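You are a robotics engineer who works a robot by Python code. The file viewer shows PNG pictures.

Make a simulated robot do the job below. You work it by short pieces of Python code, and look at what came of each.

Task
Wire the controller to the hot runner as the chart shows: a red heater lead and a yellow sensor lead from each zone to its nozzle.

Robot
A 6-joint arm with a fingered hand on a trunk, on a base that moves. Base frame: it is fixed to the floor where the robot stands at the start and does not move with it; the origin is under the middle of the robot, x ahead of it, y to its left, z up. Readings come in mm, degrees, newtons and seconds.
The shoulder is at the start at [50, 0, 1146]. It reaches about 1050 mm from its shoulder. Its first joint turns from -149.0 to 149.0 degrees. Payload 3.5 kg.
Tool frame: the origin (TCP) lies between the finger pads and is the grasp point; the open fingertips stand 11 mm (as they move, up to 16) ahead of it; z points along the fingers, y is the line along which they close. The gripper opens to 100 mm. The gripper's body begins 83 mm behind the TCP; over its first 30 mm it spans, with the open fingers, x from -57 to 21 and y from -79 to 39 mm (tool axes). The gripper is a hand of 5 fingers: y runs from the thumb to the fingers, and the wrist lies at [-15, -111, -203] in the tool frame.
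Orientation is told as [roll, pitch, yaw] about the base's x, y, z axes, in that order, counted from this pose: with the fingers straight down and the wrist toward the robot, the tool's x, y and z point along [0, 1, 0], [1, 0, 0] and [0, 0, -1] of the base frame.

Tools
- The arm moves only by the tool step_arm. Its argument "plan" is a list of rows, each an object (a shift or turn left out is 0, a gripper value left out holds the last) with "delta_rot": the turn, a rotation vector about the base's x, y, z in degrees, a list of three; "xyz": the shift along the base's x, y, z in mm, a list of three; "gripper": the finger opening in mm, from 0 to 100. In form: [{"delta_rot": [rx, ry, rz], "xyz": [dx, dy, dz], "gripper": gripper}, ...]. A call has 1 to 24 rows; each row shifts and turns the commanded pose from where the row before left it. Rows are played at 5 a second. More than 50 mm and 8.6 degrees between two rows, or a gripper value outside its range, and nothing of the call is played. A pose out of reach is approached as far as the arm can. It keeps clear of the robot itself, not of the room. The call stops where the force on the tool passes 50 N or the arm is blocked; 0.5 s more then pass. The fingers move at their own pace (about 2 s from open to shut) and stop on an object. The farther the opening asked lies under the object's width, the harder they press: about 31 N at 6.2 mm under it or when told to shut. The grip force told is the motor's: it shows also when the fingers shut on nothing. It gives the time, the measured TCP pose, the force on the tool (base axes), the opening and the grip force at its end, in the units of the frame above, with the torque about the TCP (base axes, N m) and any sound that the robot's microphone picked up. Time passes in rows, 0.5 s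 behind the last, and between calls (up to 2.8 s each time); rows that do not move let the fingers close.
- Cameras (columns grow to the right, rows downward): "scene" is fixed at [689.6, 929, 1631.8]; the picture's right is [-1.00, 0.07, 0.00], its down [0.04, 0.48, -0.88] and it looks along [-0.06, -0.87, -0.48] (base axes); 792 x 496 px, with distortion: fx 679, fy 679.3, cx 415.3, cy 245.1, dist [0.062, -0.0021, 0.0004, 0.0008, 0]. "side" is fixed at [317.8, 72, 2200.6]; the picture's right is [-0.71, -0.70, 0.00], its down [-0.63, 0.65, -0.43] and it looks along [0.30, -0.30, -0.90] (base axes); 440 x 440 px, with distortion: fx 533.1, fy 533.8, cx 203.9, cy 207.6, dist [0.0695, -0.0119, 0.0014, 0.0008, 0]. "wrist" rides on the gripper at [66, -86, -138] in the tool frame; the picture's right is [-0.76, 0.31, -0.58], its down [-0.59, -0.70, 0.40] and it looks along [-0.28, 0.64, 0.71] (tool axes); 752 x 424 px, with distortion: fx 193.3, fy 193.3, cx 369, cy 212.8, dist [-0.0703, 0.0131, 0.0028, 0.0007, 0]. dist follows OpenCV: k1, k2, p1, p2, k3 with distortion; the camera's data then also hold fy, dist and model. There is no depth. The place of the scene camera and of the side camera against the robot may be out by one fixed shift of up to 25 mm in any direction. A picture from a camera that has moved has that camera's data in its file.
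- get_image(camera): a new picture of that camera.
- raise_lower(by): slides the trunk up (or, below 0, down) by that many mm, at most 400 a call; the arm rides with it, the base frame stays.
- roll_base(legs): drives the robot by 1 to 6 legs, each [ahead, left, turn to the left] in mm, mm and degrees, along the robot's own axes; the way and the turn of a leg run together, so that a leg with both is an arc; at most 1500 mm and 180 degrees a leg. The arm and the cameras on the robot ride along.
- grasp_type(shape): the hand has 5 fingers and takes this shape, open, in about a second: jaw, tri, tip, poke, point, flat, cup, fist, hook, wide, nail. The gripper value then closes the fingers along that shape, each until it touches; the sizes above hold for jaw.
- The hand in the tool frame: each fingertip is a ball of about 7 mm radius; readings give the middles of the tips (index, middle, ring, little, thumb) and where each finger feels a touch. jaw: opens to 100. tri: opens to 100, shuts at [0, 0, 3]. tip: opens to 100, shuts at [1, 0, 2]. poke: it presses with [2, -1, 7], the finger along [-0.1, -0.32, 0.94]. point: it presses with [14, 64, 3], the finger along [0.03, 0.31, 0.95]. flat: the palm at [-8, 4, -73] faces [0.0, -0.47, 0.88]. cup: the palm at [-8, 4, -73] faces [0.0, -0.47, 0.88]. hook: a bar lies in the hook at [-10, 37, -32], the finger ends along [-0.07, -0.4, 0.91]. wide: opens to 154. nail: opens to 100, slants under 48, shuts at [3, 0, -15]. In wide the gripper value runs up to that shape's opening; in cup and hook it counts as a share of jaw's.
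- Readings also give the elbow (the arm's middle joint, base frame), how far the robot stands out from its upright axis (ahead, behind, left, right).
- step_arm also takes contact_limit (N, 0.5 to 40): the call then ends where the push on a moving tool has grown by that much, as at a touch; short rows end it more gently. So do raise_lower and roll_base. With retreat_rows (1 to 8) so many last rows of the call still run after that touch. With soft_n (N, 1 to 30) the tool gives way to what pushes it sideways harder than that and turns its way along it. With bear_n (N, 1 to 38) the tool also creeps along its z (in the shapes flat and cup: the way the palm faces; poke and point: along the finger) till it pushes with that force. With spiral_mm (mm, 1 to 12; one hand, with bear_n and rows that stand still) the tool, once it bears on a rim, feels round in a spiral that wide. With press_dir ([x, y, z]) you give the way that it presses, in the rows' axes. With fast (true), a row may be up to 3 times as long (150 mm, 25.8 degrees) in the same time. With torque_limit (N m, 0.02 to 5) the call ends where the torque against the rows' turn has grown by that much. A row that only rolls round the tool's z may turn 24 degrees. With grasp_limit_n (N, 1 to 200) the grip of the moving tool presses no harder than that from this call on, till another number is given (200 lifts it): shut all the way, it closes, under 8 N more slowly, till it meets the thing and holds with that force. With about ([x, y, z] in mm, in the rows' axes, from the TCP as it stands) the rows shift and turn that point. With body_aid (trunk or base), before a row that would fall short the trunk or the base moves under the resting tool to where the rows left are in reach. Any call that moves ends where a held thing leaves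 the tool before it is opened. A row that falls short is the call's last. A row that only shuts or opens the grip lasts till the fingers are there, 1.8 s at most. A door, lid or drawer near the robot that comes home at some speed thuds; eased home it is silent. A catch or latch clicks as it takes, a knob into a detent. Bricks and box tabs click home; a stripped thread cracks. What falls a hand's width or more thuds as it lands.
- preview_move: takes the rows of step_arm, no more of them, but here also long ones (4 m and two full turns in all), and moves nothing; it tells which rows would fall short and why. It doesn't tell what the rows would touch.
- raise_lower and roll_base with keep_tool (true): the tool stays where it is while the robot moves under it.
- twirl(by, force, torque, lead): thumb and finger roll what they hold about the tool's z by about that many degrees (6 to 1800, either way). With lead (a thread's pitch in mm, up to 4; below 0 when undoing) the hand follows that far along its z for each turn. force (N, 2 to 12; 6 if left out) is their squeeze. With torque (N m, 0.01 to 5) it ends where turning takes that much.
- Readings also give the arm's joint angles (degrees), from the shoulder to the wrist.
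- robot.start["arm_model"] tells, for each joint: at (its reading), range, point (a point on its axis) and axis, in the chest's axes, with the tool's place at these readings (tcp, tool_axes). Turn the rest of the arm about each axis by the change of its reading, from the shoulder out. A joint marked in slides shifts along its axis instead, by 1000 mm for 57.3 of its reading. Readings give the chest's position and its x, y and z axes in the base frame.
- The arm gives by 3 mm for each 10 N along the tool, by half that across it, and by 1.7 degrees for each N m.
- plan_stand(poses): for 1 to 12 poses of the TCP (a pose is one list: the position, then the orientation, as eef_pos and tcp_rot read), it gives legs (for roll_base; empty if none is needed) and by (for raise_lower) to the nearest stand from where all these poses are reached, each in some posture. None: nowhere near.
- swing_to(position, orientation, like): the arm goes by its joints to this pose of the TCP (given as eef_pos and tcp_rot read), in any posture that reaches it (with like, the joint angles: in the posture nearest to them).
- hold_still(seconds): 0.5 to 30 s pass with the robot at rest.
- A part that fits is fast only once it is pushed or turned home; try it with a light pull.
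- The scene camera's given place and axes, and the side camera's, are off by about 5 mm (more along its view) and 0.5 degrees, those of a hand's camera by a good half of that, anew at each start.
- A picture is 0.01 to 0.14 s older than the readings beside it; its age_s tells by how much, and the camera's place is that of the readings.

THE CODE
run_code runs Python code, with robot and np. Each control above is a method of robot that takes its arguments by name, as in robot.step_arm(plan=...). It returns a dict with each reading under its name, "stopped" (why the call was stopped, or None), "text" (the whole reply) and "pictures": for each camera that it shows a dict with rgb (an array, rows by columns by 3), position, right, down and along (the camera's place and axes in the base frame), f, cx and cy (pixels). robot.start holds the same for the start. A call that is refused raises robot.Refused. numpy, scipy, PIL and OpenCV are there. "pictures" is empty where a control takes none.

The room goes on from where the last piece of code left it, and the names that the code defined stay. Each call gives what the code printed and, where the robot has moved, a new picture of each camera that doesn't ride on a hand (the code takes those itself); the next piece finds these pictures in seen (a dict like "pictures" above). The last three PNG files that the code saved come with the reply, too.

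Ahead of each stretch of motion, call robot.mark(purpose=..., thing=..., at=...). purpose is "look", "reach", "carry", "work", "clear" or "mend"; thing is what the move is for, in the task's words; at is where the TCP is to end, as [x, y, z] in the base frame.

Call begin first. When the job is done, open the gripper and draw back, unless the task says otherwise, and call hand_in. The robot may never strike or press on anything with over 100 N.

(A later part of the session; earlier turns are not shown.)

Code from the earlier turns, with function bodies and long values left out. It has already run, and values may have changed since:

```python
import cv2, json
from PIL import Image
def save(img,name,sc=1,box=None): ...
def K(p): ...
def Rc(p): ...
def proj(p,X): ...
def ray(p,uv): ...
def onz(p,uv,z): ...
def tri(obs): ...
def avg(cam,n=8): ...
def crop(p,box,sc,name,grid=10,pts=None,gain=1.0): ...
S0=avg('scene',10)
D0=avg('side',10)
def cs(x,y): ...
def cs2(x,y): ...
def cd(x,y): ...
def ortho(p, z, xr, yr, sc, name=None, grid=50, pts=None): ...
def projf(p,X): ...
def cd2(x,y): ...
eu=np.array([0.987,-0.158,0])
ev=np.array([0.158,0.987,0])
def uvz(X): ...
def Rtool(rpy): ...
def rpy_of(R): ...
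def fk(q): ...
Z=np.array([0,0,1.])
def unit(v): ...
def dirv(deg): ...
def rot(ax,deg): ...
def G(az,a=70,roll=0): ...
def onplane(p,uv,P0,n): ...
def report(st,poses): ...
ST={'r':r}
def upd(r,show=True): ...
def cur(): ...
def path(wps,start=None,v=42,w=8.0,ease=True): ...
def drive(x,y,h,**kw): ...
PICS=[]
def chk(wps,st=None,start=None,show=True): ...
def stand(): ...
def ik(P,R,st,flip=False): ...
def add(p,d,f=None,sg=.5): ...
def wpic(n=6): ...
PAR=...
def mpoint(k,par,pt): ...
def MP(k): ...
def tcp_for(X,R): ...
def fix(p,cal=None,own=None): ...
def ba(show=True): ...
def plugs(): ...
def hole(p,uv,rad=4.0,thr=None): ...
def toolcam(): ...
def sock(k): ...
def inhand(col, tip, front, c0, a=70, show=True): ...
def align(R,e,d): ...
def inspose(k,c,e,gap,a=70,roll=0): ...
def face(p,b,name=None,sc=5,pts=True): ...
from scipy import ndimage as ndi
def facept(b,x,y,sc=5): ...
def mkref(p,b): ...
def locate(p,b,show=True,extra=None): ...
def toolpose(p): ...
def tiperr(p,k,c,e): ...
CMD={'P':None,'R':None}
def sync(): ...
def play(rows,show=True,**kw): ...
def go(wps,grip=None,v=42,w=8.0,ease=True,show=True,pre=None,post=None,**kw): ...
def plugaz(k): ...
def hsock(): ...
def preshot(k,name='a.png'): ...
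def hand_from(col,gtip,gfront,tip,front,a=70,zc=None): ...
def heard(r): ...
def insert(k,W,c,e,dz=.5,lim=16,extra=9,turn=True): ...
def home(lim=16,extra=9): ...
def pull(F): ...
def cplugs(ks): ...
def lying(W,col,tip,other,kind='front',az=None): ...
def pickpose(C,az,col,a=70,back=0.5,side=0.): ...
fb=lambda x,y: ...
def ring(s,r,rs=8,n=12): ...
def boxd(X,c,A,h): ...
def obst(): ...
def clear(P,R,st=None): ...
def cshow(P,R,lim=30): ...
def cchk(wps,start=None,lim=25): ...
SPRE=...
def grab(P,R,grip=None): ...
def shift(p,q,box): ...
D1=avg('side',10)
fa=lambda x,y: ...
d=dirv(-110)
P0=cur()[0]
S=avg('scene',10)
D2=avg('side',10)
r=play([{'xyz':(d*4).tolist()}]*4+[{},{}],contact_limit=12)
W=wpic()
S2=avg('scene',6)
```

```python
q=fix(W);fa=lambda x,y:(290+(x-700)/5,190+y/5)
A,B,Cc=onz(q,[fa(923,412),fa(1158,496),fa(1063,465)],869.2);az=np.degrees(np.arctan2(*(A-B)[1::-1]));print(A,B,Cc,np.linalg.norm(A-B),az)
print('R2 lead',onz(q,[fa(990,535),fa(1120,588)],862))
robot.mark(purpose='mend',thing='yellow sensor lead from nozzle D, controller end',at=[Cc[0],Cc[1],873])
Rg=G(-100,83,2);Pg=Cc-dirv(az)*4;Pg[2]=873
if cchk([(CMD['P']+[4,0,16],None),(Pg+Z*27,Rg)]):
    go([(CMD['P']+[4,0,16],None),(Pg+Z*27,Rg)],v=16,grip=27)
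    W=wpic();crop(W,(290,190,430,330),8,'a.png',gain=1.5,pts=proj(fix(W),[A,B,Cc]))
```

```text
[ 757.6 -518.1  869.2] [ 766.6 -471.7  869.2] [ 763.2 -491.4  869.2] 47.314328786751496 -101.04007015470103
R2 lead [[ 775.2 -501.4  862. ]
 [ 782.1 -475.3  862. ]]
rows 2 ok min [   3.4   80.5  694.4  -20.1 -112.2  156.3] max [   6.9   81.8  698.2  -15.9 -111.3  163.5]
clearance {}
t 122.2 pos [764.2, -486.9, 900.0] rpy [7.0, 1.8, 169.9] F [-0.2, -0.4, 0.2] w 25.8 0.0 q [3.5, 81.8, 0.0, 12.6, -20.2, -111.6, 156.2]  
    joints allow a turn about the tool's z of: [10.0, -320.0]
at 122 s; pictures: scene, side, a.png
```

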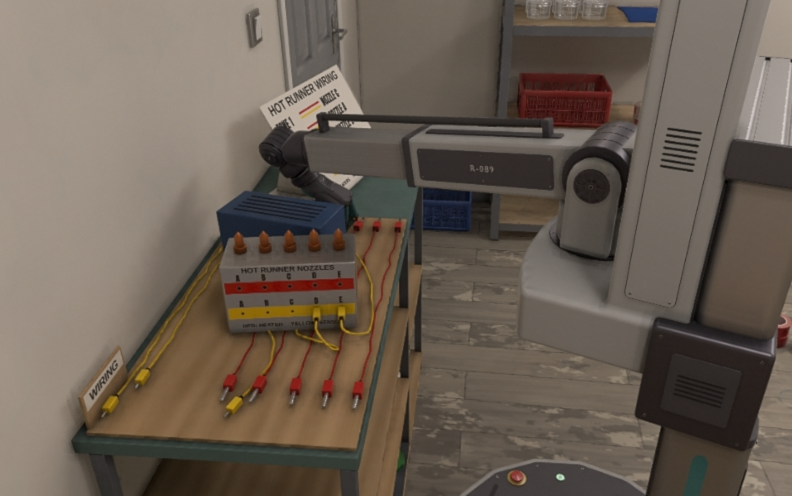

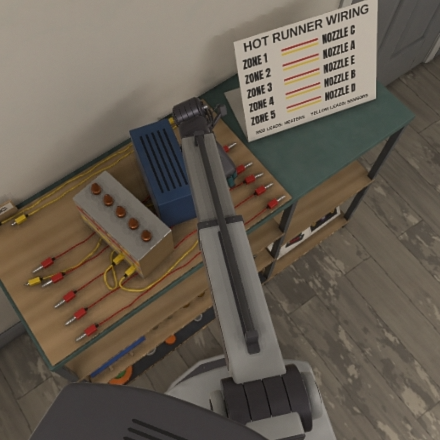

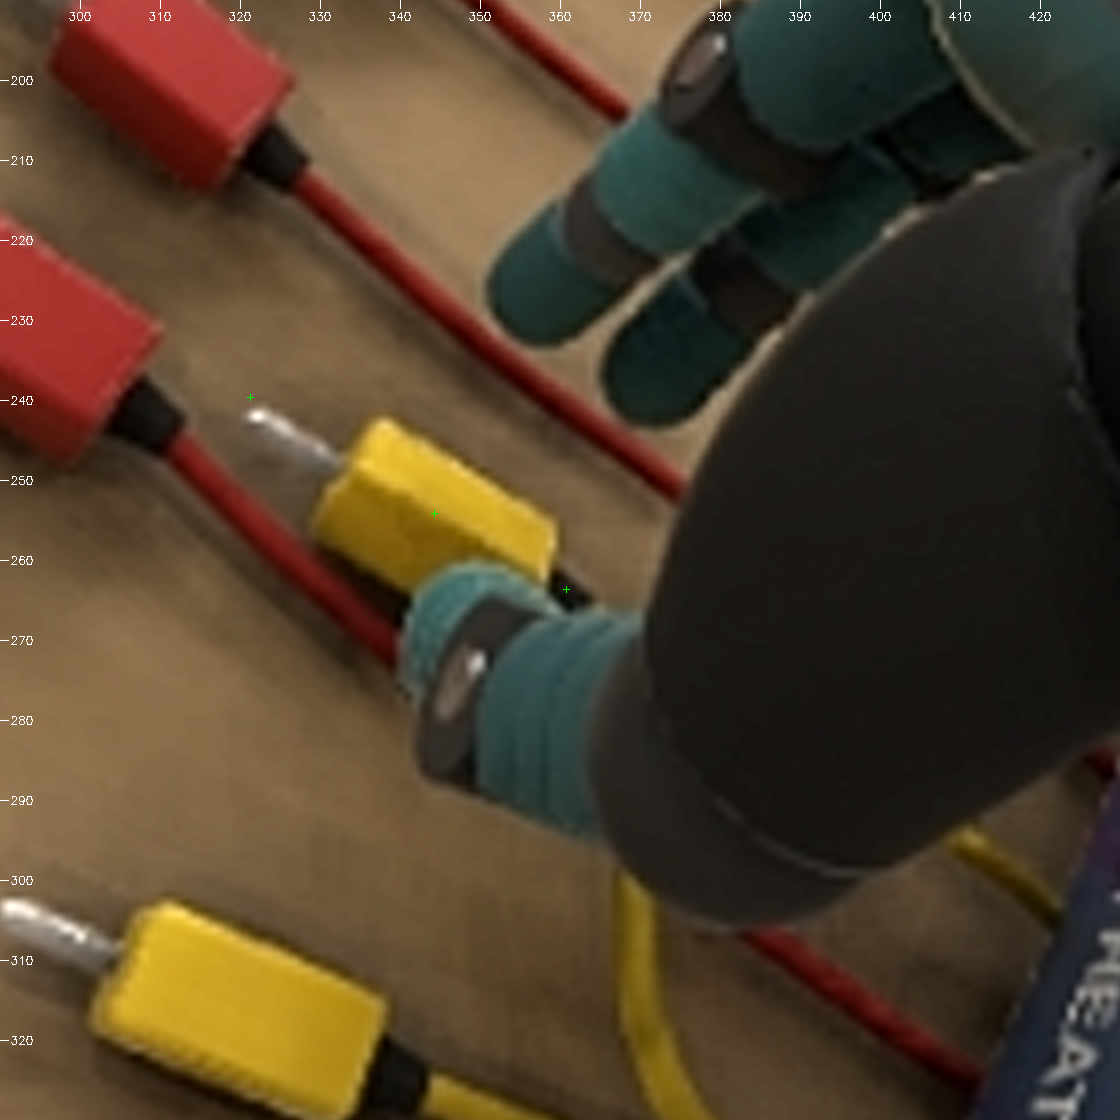

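```python
q=fix(W);A,B,Cc=onz(q,[(320.8,241.6),(361.3,264.2),(344.3,255.3)],869.2);print(A,B,Cc)
Pg=Cc-dirv(-100)*4.5;Pg[2]=872.6
Wg=grab(Pg,Rg)
print(ST['r']['fingertips'])
r=play([{'xyz':(Z*4).tolist()},{}])
W=wpic();Image.fromarray(np.hstack([crop(q,(290,190,430,330),5,None,gain=1.5) for q in (Wg,W)])).save('a.png');print(r['fingertips'])
```

```text
[ 759.7 -517.8  869.2] [ 767.  -471.   869.2] [ 764.4 -491.1  869.2]
t 124.4 pos [765.4, -487.2, 872.2] rpy [7.0, 1.8, 169.8] F [-0.5, 0.0, 1.3] w 12.9 30.5 q [3.4, 79.5, 0.0, 12.9, -19.8, -109.5, 157.2]  
    mean force: [-0.83, -0.18, 1.97] | touch: [[9.1, 7.2, 1.4], [-9.4, 6.0, 2.9], -, -, [-0.2, -8.0, 4.1]] | joints allow a turn about the tool's z of: [10.0, -320.0]
[[8.5, 10.5, 3.0], [-8.3, 11.1, 3.6], [-24.1, -17.5, -40.9], [-34.3, -15.7, -50.0], [-0.4, -12.6, 2.0]]
t 125.6 pos [766.0, -486.7, 876.0] rpy [7.0, 1.8, 169.8] F [-0.3, -0.3, -0.3] w 2.4 31.0 q [3.4, 79.8, 0.0, 12.9, -19.8, -109.8, 157.1]  
    touch: [[7.7, 4.2, 1.6], [-8.0, 5.0, 3.9], -, -, [-1.3, -7.7, 2.4]] | joints allow a turn about the tool's z of: [10.0, -320.0]
[[8.2, 7.5, 1.8], [-8.0, 8.5, 3.4], [-23.2, -18.8, -53.8], [-31.3, -17.1, -62.3], [-1.1, -13.3, 3.6]]
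at 126 s; pictures: scene, side, a.png
```

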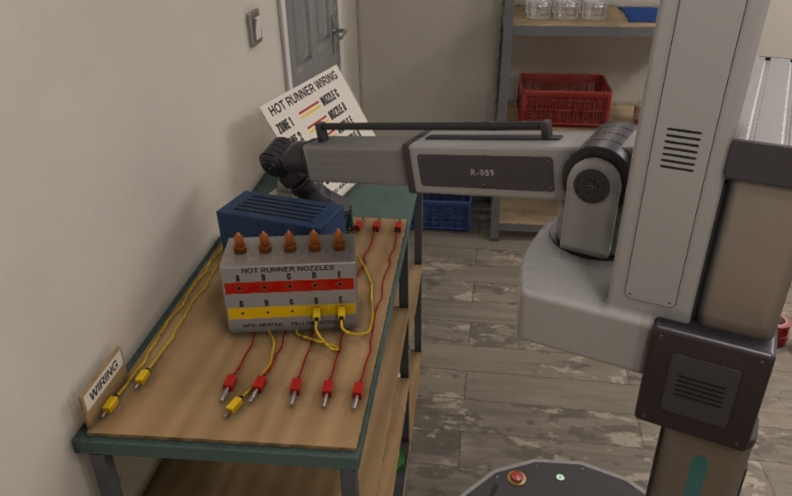

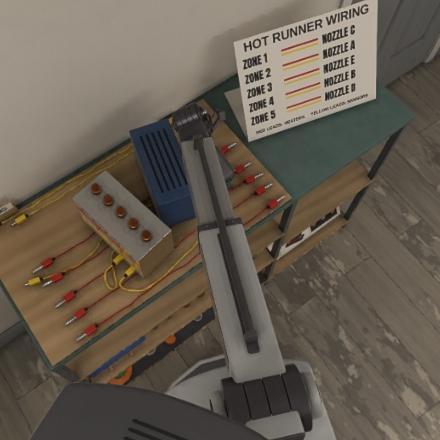

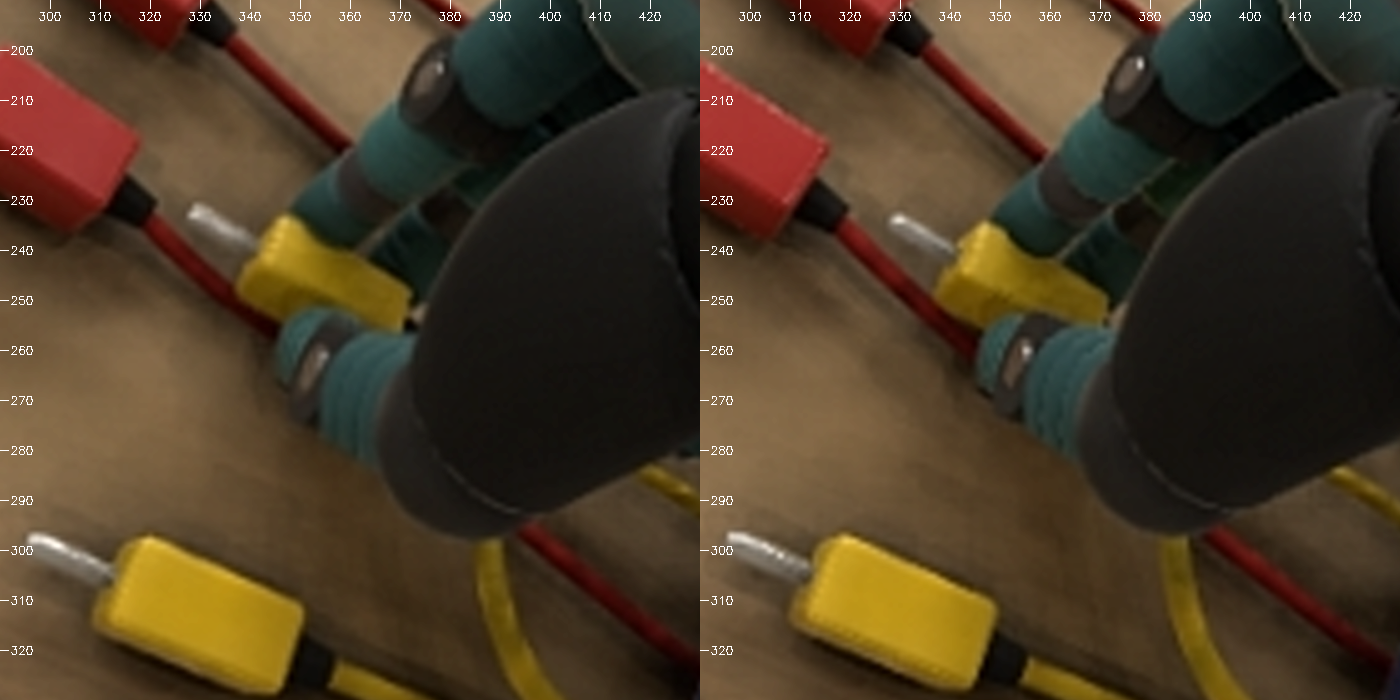

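```python
d=dirv(-101);P0=cur()[0]
robot.mark(purpose='work',thing='yellow sensor lead pinned under the boxes',at=(CMD['P']+d*80).tolist())
r=play([{'xyz':(d*4).tolist()}]*6,contact_limit=25)
print('moved %.1f'%((cur()[0]-P0)@d),r['fingertips'])
W=wpic();Image.fromarray(np.hstack([crop(q,(290,190,430,330),5,None,gain=1.5) for q in (PICS[-2],W)])).save('a.png')
S2=avg('scene',6);S2['cam']='scene'
Image.fromarray(np.hstack([crop(q,(285,315,350,360),11,None,gain=1.4) for q in (SPRE,S2)])).save('b.png')
for nm,box in dict(ctrl_far=(222,192,275,222),hr_face=(225,265,350,298)).items(): print('scene',nm,shift(SPRE,S2,box))
```

```text
t 128.1 pos [761.8, -505.3, 876.3] rpy [6.6, 1.9, 169.9] F [4.0, 16.0, -0.2] w 3.5 30.7 q [5.0, 79.9, 0.0, 13.4, -20.3, -109.5, 155.4]  
    touch: [[6.3, 2.4, 1.2], [-9.2, 5.8, 4.1], -, -, [-9.5, -8.8, 2.0]] | joints allow a turn about the tool's z of: [20.0, -320.0]
moved 19.1 [[8.1, 6.0, 2.0], [-9.2, 9.9, 5.6], [-23.2, -18.8, -53.8], [-32.4, -16.7, -63.4], [-10.3, -11.4, 2.3]]
scene ctrl_far ([-0.1899999976158142, -0.029999999329447746], 0.992)
scene hr_face ([0.12999999523162842, -0.8500000238418579], 0.854)
at 132 s; pictures: scene, side, a.png, b.png
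```

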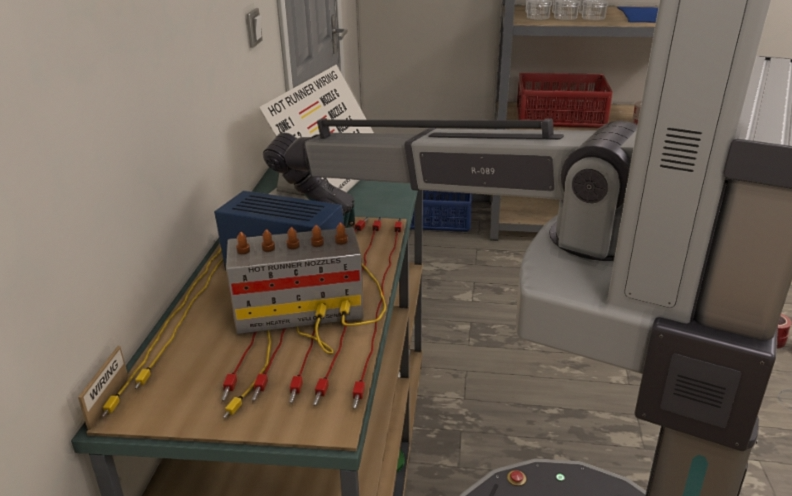

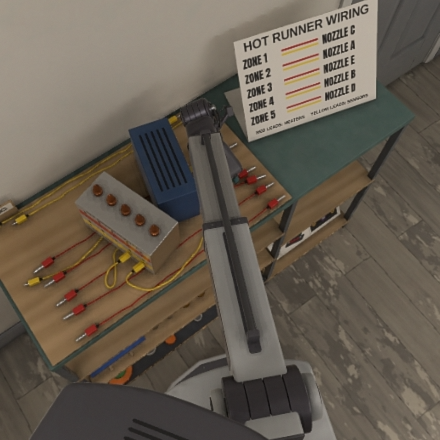

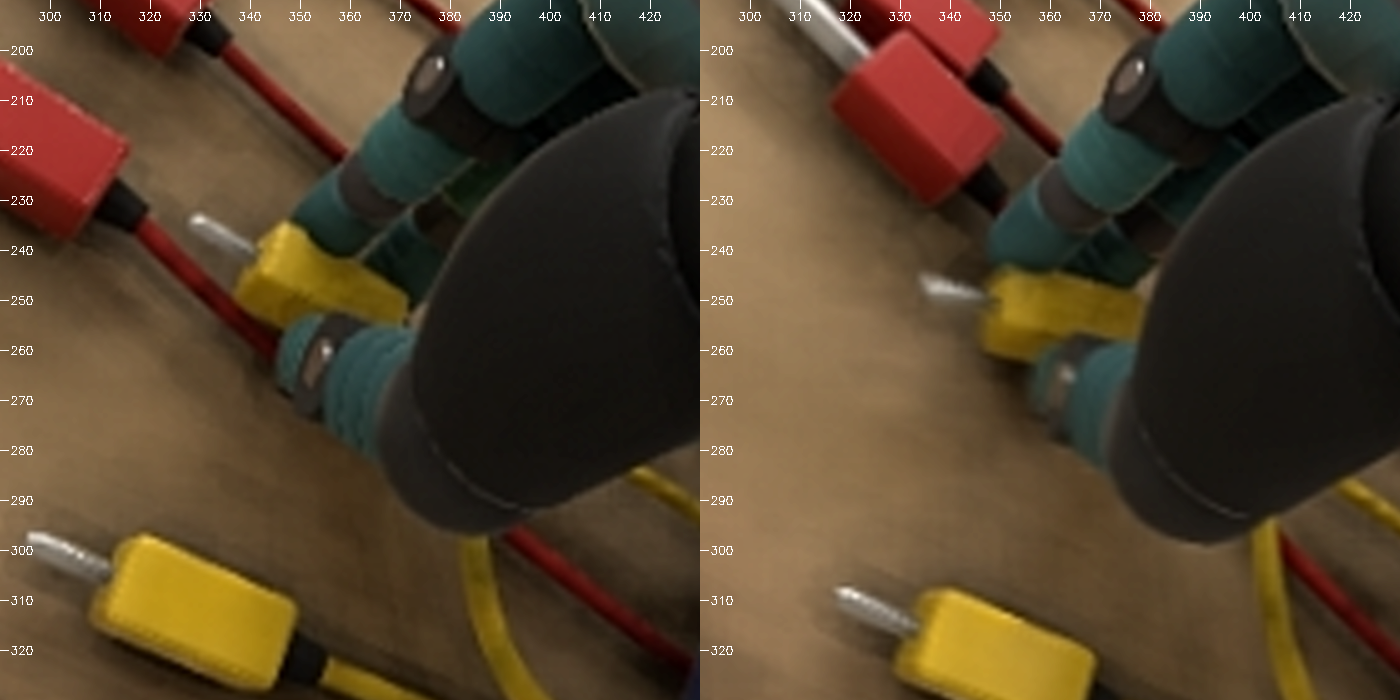

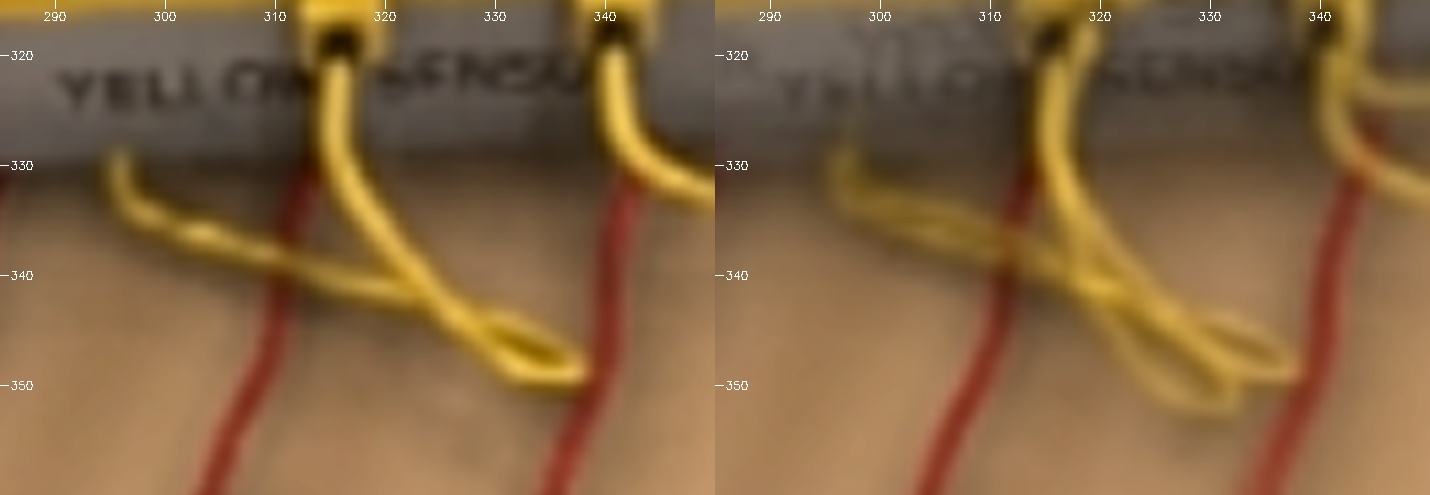

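```python
r=upd(robot.hold_still(seconds=0.5));print(r['fingertips'])
F=np.array(r.get('mean force',r['force']))@(-d)
if F>3 and r['grip_width']>1:
    r=play([{'xyz':(-d*4).tolist()}]*int(np.ceil(F*.6/4))+[{},{}]);print(r['fingertips'])
W=wpic();crop(W,(180,120,560,424),3.6,'a.png',gain=1.5,grid=20)
S2=avg('scene',6);S2['cam']='scene';D2=avg('side',6);D2['cam']='side'
crop(S2,(200,180,420,430),5.5,'b.png',gain=1.3,pts=proj(fix(S2),hsock()))
crop(D2,(20,100,300,350),5,'c.png',gain=1.3)
```

```text
t 134.9 pos [760.2, -510.2, 875.7] rpy [7.0, 1.9, 170.0] F [-0.2, -0.5, 1.5] w 0.0 31.1 q [5.2, 80.0, 0.0, 13.4, -20.8, -109.3, 155.3]  
    mean force: [0.34, -0.11, 0.66]
[[3.2, -15.5, -7.8], [-7.9, 5.3, 5.4], [-23.4, -20.1, -55.0], [-32.4, -16.7, -63.4], [-14.1, 8.9, -5.5]]
at 140 s; pictures: scene, side, a.png, b.png, c.png
```

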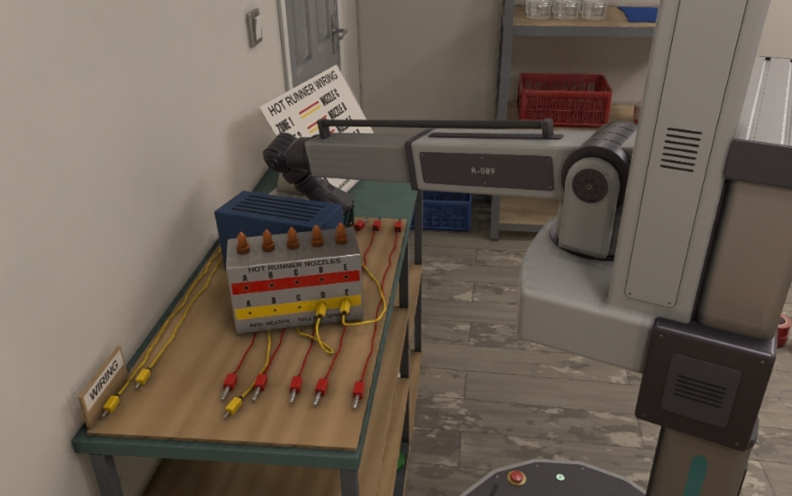

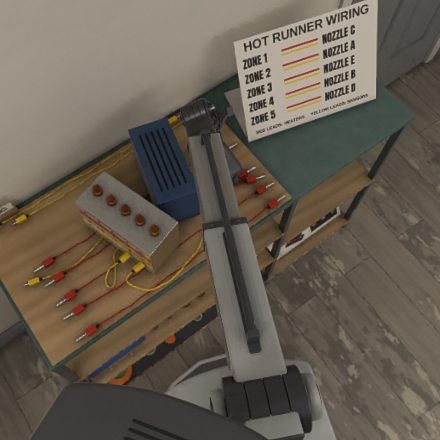

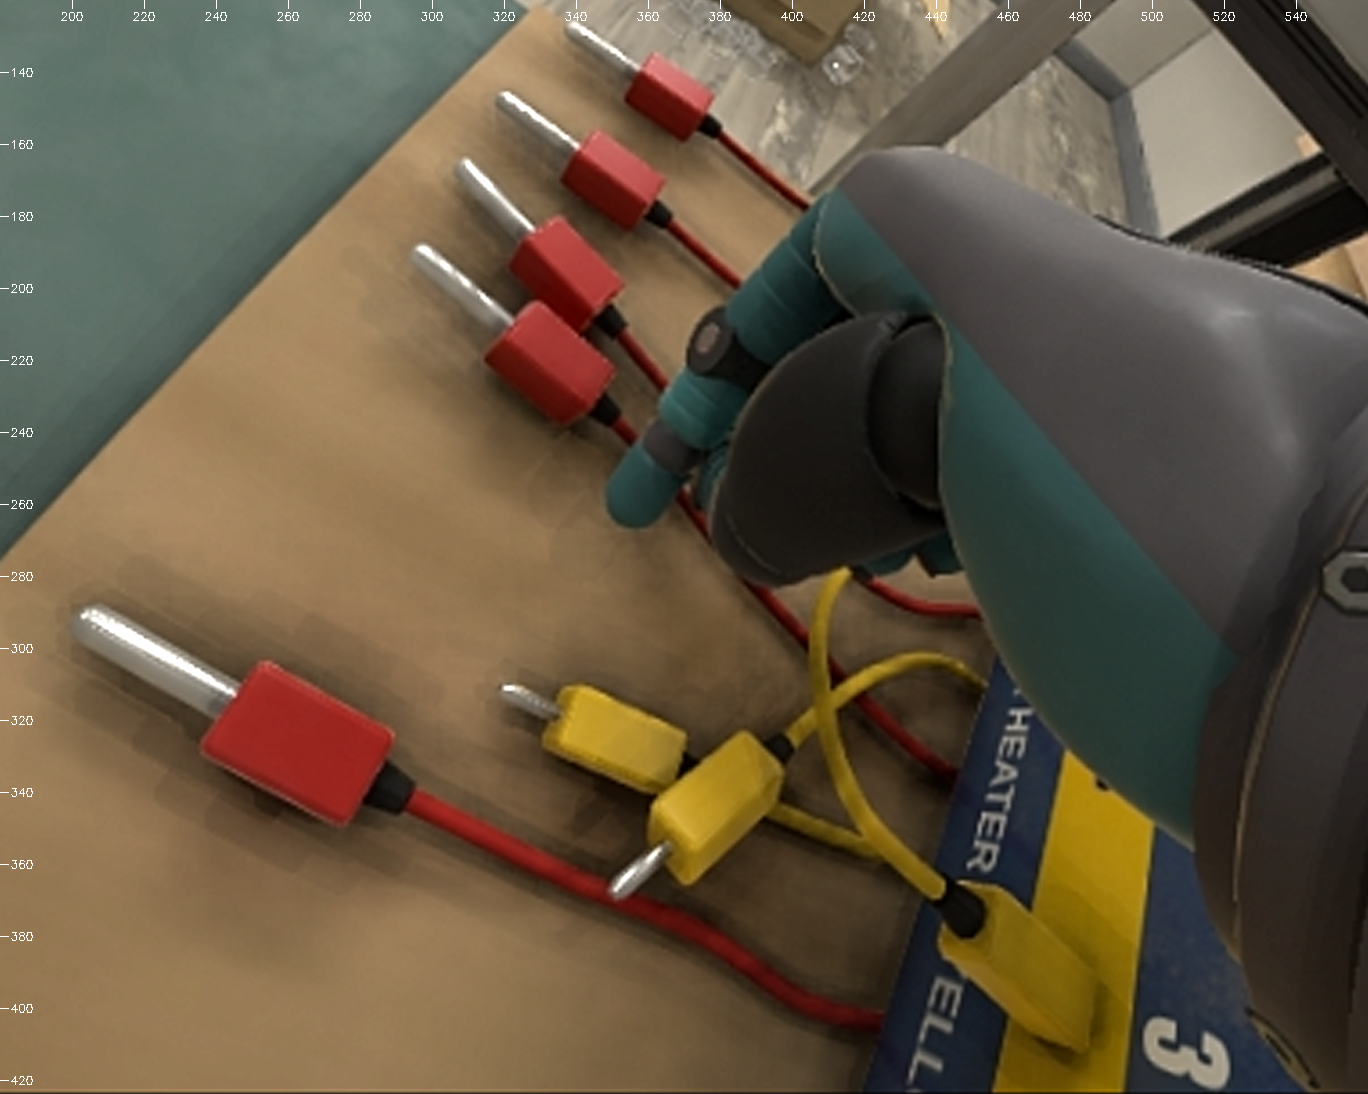

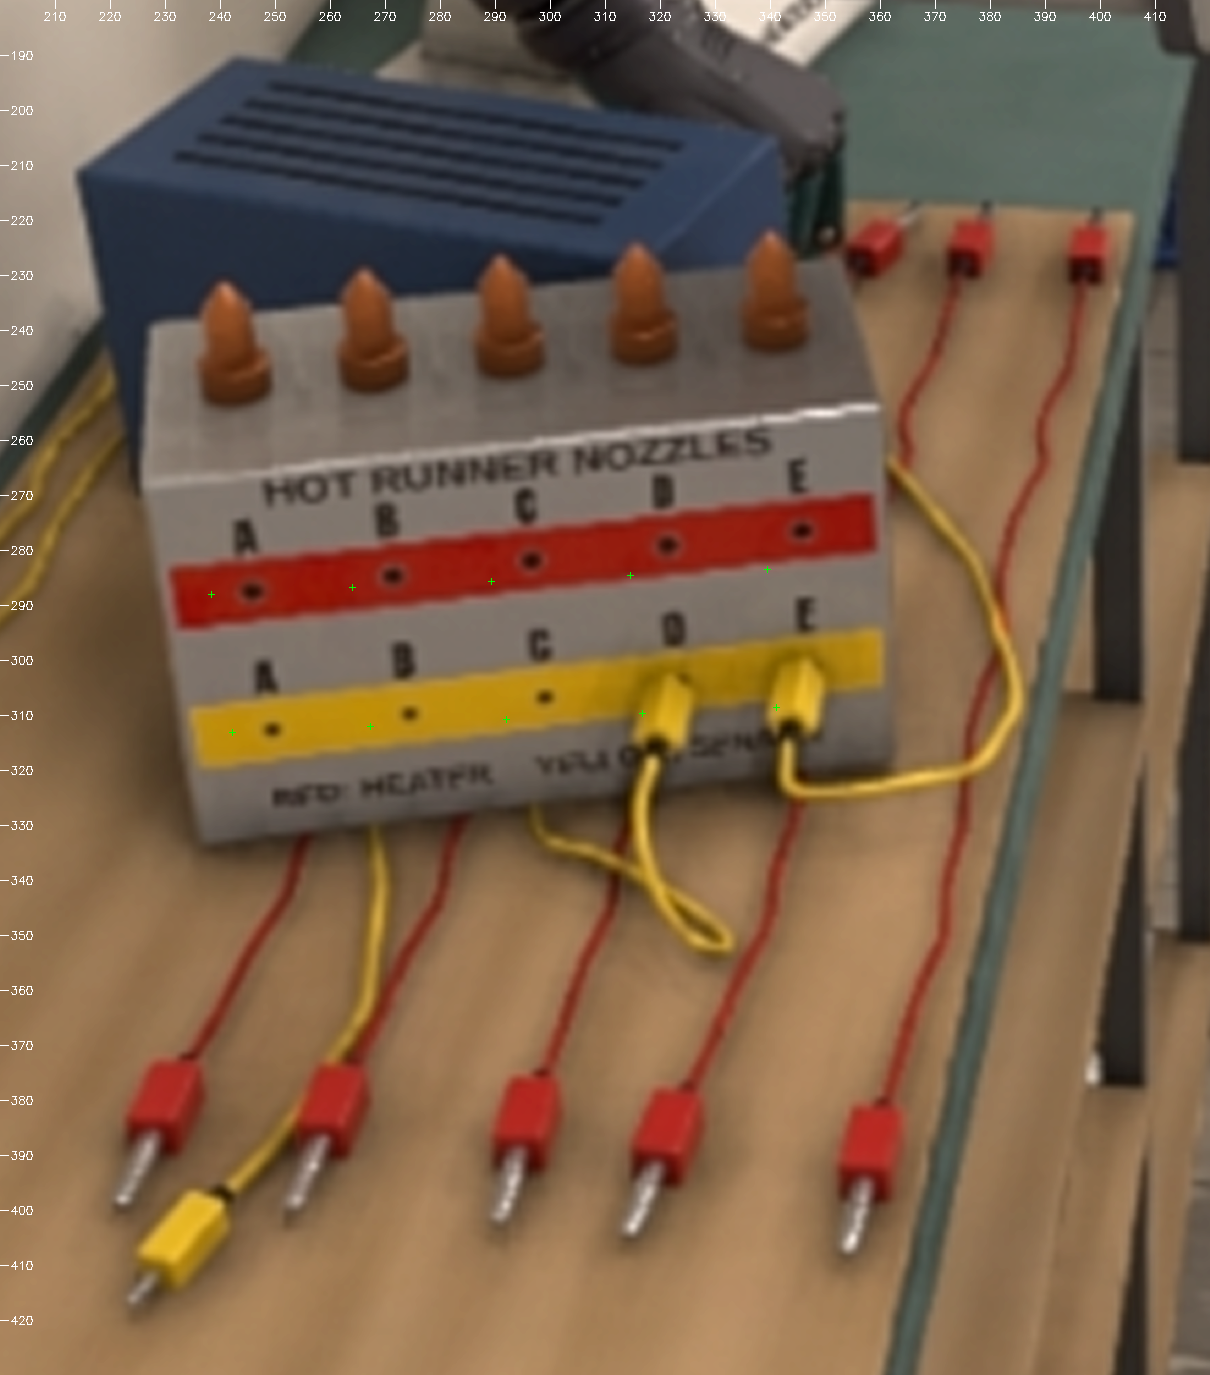

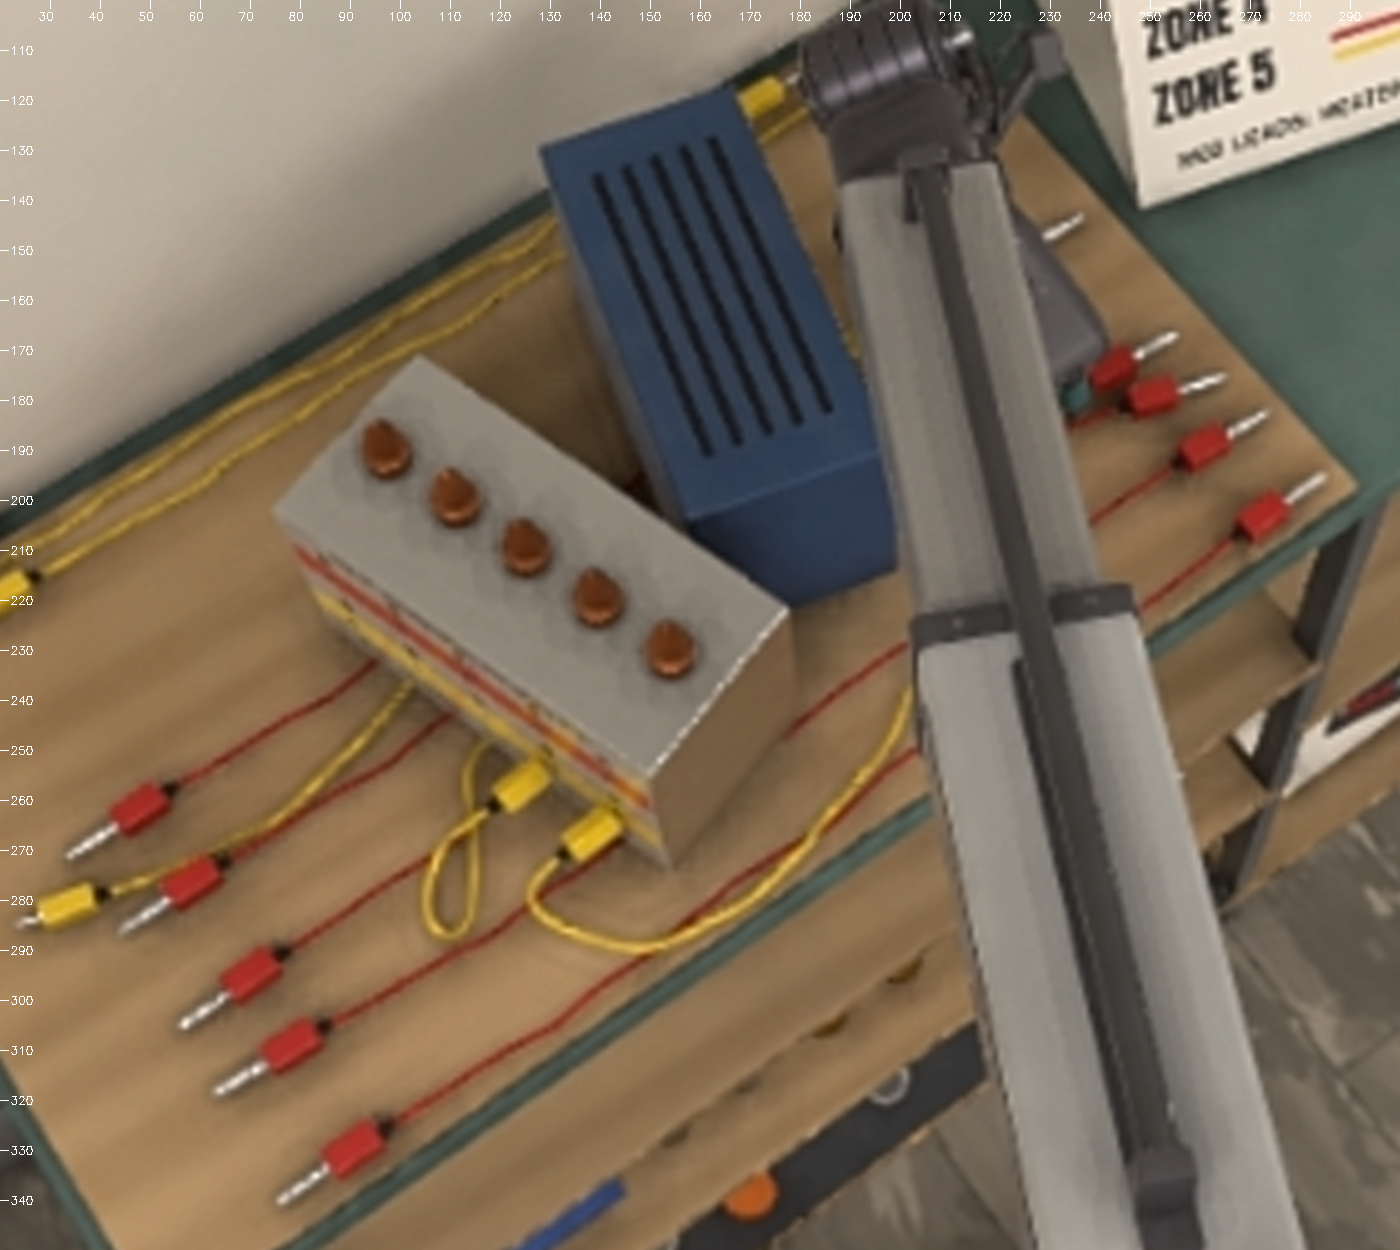

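```python
PAR0=dict(PAR)
def bpose(par,b):
    n=dirv(par[b+'a']);return np.array([par[b+'x'],par[b+'y'],0])-n*54.25,par[b+'a']
C0={b:bpose(PAR0,b) for b in 'HC'}
def setpose(b,c,a):
    PAR[b+'a']=a;f=c+dirv(a)*54.25;PAR[b+'x'],PAR[b+'y']=f[0],f[1]
# track a box in the fixed cameras against the start pictures, by its top (and the hot runner's face)
def surf(b,c,a,kind):
    n=dirv(a);t=np.cross(Z,n)
    if kind=='top':
        T,N=np.meshgrid(np.arange(-123,123.1,1.5),np.arange(-58,58.1,1.5));return c+T[...,None]*t+N[...,None]*n+Z*PAR0[b+'t'],T,N
    T,ZZ=np.meshgrid(np.arange(-121,121.1,1.5),np.arange(945,1006,1.5));return c+n*54.25+T[...,None]*t+ZZ[...,None]*Z,T,ZZ
def samp(p,X):
    uv=projf(fix(p),X.reshape(-1,3)).reshape(X.shape[:2]+(2,)).astype(np.float32);return cv2.remap(p['rgb'].astype(np.float32),uv[...,0],uv[...,1],cv2.INTER_LINEAR)
def track(b,S=None,D=None,show=True,rng=0):
    views=[]
    if D is not None: views.append((D0,D,'top'))
    if S is not None: views.append((S0,S,'face' if b=='H' else 'top'))
    def feat(I,s):
        L=np.log(I+10);return np.stack([ndi.gaussian_filter(L[...,i],s)-ndi.gaussian_filter(L[...,i],s*4) for i in range(3)],-1)
    c,a=bpose(PAR,b);x=np.array([c[0],c[1],a])
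    def mk(s):
        refs=[feat(samp(p0,surf(b,*C0[b],k)[0]),s) for p0,_,k in views]
        return lambda x:np.concatenate([(feat(samp(p,surf(b,np.array([x[0],x[1],0]),x[2],k)[0]),s)-r_)[::2,::2].ravel() for (_,p,k),r_ in zip(views,refs)])
    if rng:
        f=mk(4);best=min(((np.sum(np.sqrt(f(x+e)**2+.03**2)),tuple(e)) for e in np.array(np.meshgrid(*[np.arange(-rng,rng+1,8.)]*2,np.arange(-9,10,4.5))).reshape(3,-1).T));x=x+np.array(best[1])
    for s in (5,3,1.5):
        f=mk(s)
        for it in range(7):
            r_=f(x);J=np.array([(f(x+e)-f(x-e))/2/np.abs(e).sum() for e in np.diag([.7,.7,.4])]).T;w=1/(1+(r_/.06)**2)
            x=x-np.linalg.solve((J*w[:,None]).T@J,(J*w[:,None]).T@r_)
    setpose(b,np.array([x[0],x[1],0]),x[2]);dd=x[:2]-C0[b][0][:2]
    if show: print(b,'centre',x[:2],'az %.1f'%x[2],'| moved %.1f mm (u %.1f, v %.1f), turned %.1f'%(np.linalg.norm(dd),dd@eu[:2],dd@ev[:2],x[2]-C0[b][1]),'res %.3f'%np.median(np.abs(r_)))
def corners(b,z=None):
    c,a=bpose(PAR,b);n=dirv(a);t=np.cross(Z,n);return np.array([c+t*i*118.5+n*j*54.25+Z*(z or PAR[b+'t']) for i,j in((-1,1),(1,1),(1,-1),(-1,-1))])
def fixed(n=5):
    S=avg('scene',n);S['cam']='scene';D=avg('side',n);D['cam']='side';return S,D
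def boxpics(S,D):
    pts=np.vstack([corners('H'),corners('C')])
    crop(S,(200,180,420,430),5,'b.png',gain=1.3,pts=proj(fix(S),np.vstack([pts,hsock()])))
    crop(D,(20,90,300,350),5,'c.png',gain=1.3,pts=proj(fix(D),pts))
track('H',S2,D2,rng=24);track('C',S2,D2)
boxpics(S2,D2)
print(uvz(corners('H')),uvz(corners('C')))
```

```text
H centre [ 830.7 -201.1] az 97.9 | moved 12.4 mm (u -2.8, v -12.1), turned 7.4 res 0.010
C centre [ 874. -368.] az -114.2 | moved 3.6 mm (u 3.6, v -0.2), turned 0.3 res 0.009
[[ 949.1   19.2 1007.5]
 [ 722.5  -50.  1007.5]
 [ 754.2 -153.7 1007.5]
 [ 980.8  -84.5 1007.5]] [[ 792.3 -246.6 1007.7]
 [1021.  -308.4 1007.7]
 [1049.3 -203.7 1007.7]
 [ 820.6 -141.9 1007.7]]
at 140 s; pictures: b.png, c.png
```

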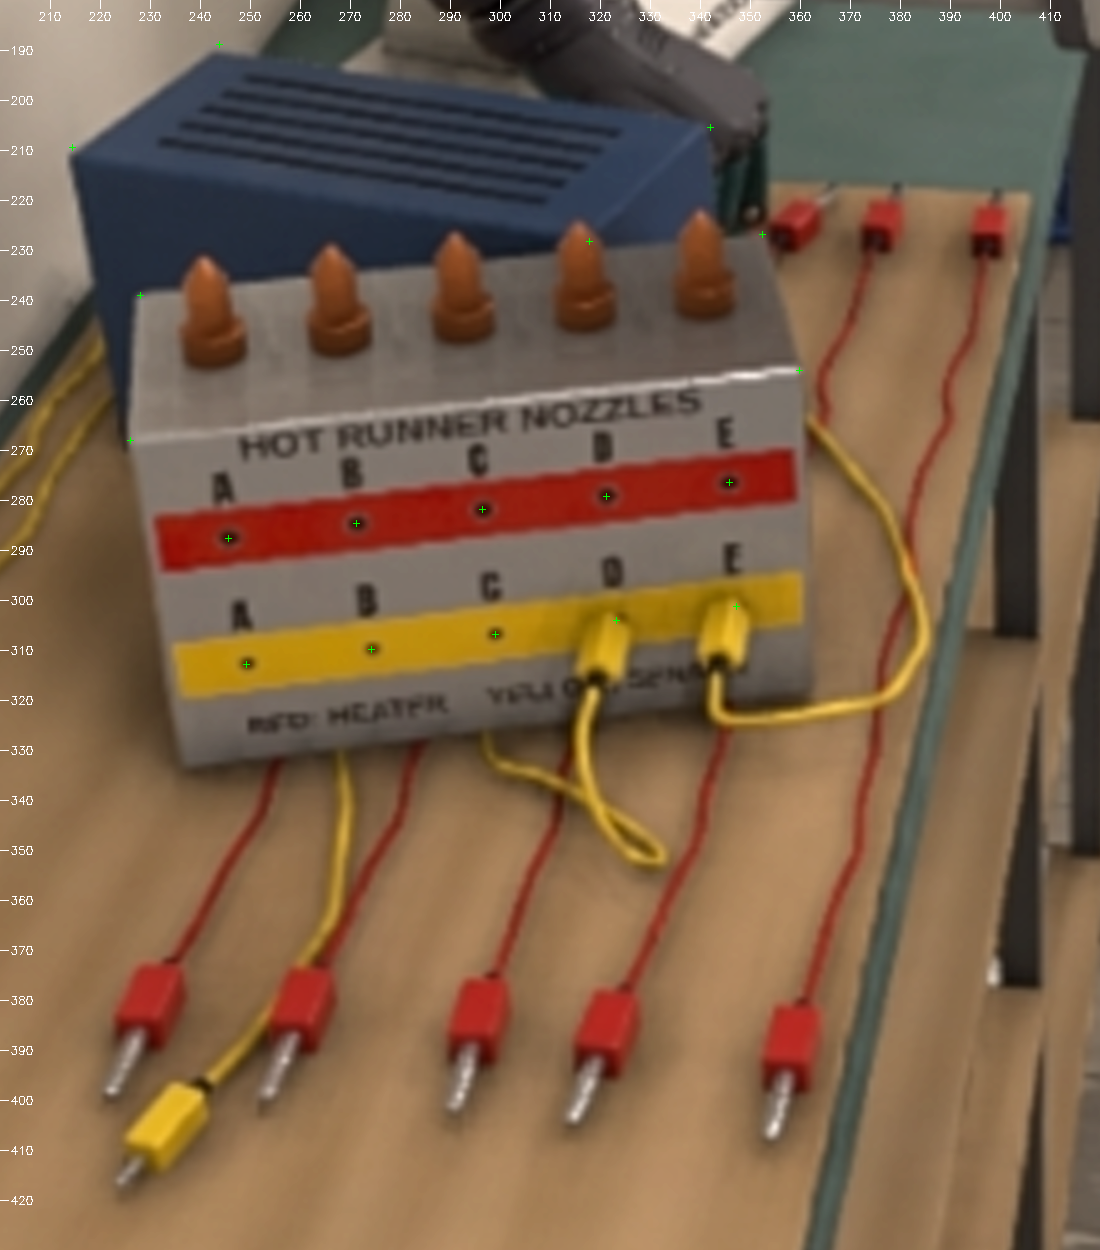

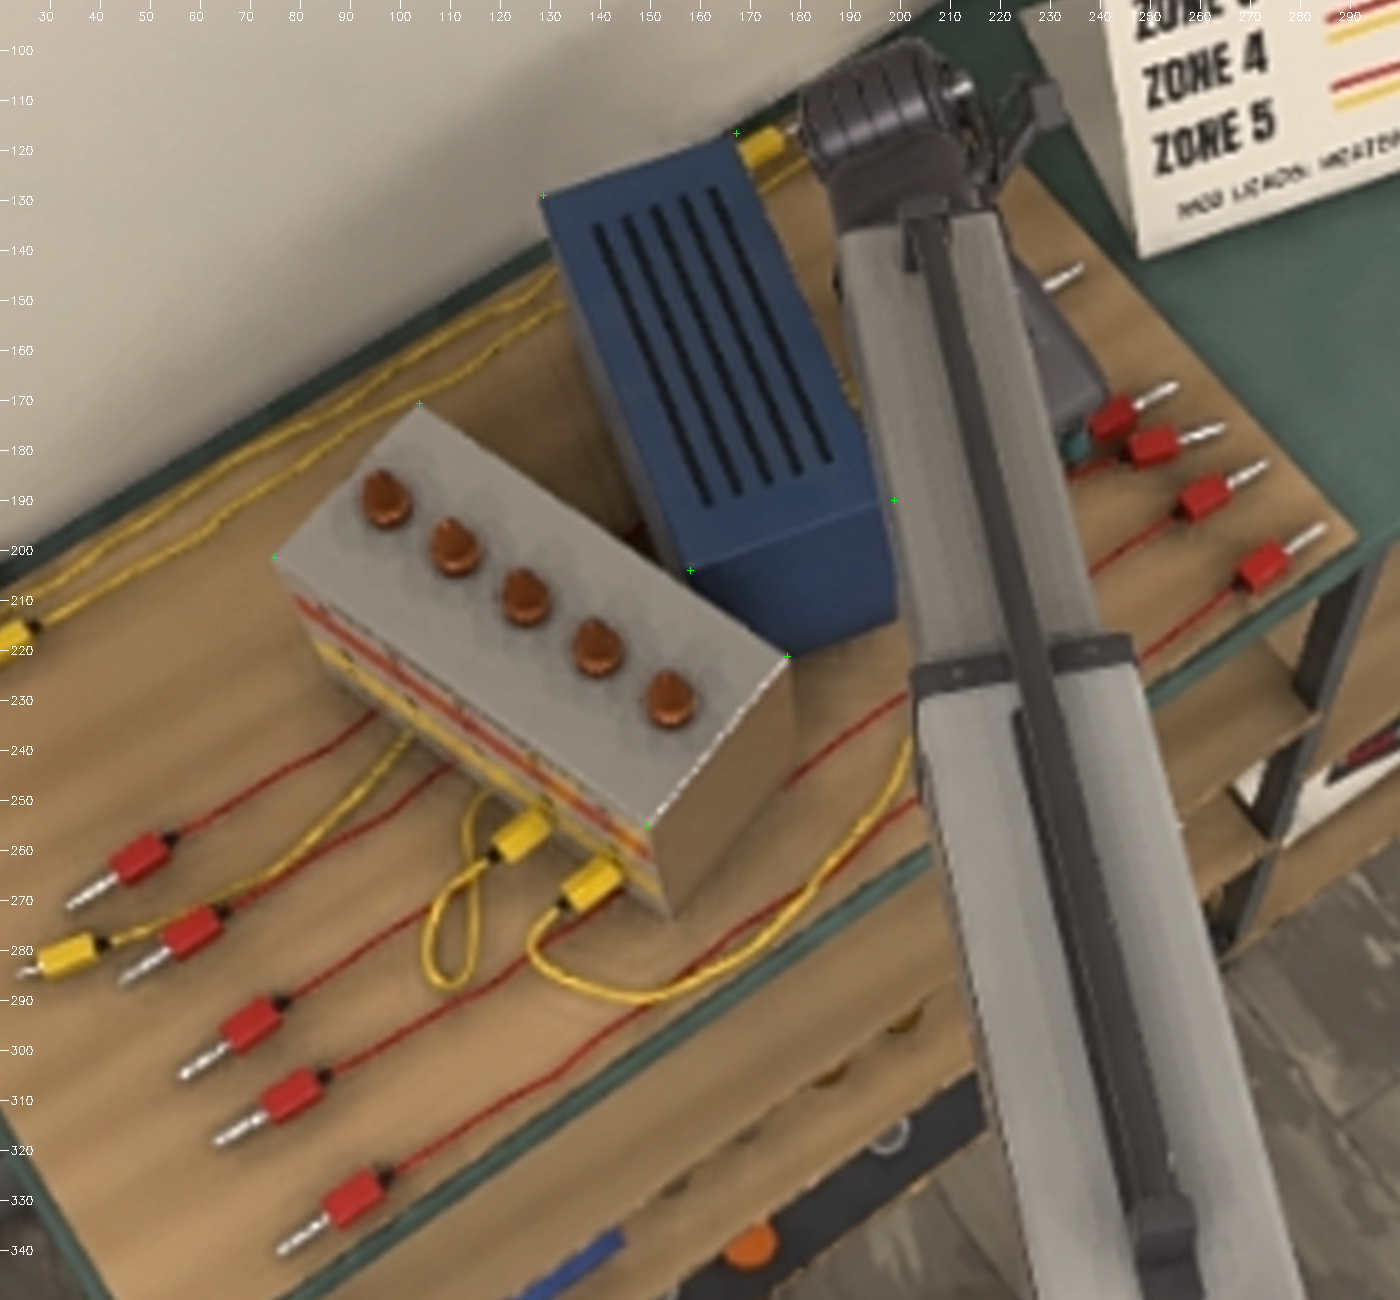

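```python
def blade(b,c,a,side,lat,z,tilt,yawoff,gap=0):
    # hand pose with spread fingertips on a face of the box; side: 'front' or 'end' (near end)
    n=dirv(a);t=np.cross(Z,n)
    if side=='front': o=c+n*54.25;d=-n
    else:
        d=-t if b=='H' else t;o=c-d*118.5
    az=np.degrees(np.arctan2(d[1],d[0]));left=np.cross(Z,d)
    P=o+left*lat-d*(12.5+gap);P[2]=z
    return P,G(az+yawoff,tilt)
c,a=bpose(PAR,'H');traj=[(c.copy(),a)]
for i in range(15):
    a-=15.4/15;c=c+dirv(a+.5-90-8)*3.0;traj.append((c.copy(),a))
print(c,a,(c-C0['H'][0])@eu,(c-C0['H'][0])@ev)
ST2=(15,-100,-30,1204)
HPUSH=[blade('H',c_,a_,'end',7,932,45,-4.5) for c_,a_ in traj]
pre=blade('H',*traj[0],'end',7,932,45,-4.5,gap=25)
cC,aC=bpose(PAR,'C')
for nm,(P,R) in dict(pre=pre,h0=HPUSH[0],h1=HPUSH[-1],c0=blade('C',cC,aC,'front',-8,925,40,-4.5,25),c1=blade('C',cC+ev*42-eu*12,-98,'front',-8,925,40,-4.5)).items():
    print(nm,P,ik(P,R,ST2),{k:(round(v[0]),v[1]) for k,v in clear(P,R,ST2).items() if v[0]<30})
w1=[(CMD['P']+[0,-3,28],G(-96,80,2)),((790,-515,950),G(-45,65)),((838,-470,1040),G(0,55))]
cchk(w1)
w1=[(CMD['P']+[0,-3,28],G(-96,80,2)),((775,-515,945),G(-45,65)),((800,-520,965),G(-10,55))]
cchk(w1)
```

```text
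[ 875.1 -207.2    0. ] 82.48903254044589 41.98757540390804 -11.083114701756186
pre [ 675.2 -215.6  932. ] [-31.7  73.1 477.4 -57.7 -43.9 137.2] {}
h0 [ 699.9 -212.2  932. ] [-32.1  73.9 501.3 -57.1 -44.6 136.4] {'H': (10, 'thumb')}
h1 [ 746.2 -183.2  932. ] [-38.6  76.2 583.5 -58.2 -63.8 148. ] {'H': (-21, 'pip'), 'noz': (16, 'kn'), 'H_Y4': (17, 'thumb'), 'H_Y3': (27, 'thumb')}
c0 [ 843.7 -455.   925. ] [  4.5  77.8 755.8  59.9 -50.6 -17.1] {'C_Y2': (14, 'thumb')}
c1 [ 867.4 -391.9  925. ] [  1.1  78.4 792.9  61.1 -61.9 -23.9] {'C': (-27, 'pip'), 'C_Y2': (7, 'curl')}
rows 15 ok min [  -0.8   80.1  494.5  -43.5 -109.5   77.2] max [  5.1  89.5 712.7 -20.7 -43.8 155.3]
clearance {'board': (22, 'thumb', 0)}
rows 13 ok min [  -0.2   80.1  504.3  -44.  -109.5   91.2] max [  7.4  83.1 712.7 -20.7 -38.8 155.3]
clearance {'board': (22, 'thumb', 0)}
at 140 s; pictures: none, as the robot has not moved
```

```python
robot.mark(purpose='reach',thing='hot runner, standing on the leads',at=HPUSH[0][0].tolist())
go(w1,grip=55)
drive(-2,-108,-30);sync()
w2=[((625,-360,965),G(0,48)),pre]
if cchk(w2):
    go(w2)
    print(ST['r']['fingertips'])
    W=wpic();crop(W,(0,0,752,424),2,'a.png',gain=1.3,grid=40,pts=proj(fix(W),np.vstack([corners('H'),corners('H',866)])))
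```

```text
t 143.6 pos [800.0, -521.3, 965.9] rpy [34.8, -0.1, -99.8] F [0.1, 0.0, -0.3] w 55.0 0.0 q [7.6, 80.9, 0.0, 1.5, -30.4, -38.6, 90.6]  
    joints allow a turn about the tool's z of: [120.0, -30.0]
t 145.8 pos [546.0, -569.1, 965.6] rpy [35.0, 0.1, -99.8] F [-0.1, 0.2, 0.6] w 55.0 0.1 q [7.6, 80.9, 0.0, 1.5, -30.4, -38.6, 90.7]  
base (-1.5, -106.3, -30.059709627933803, 1203.8)
rows 11 BAD min [-32.5  73.6 462.1 -57.4 -44.8  91.2] max [  7.4  80.9 505.9 -30.8 -38.  137. ]
clearance {}
at 146 s; pictures: scene, side
```

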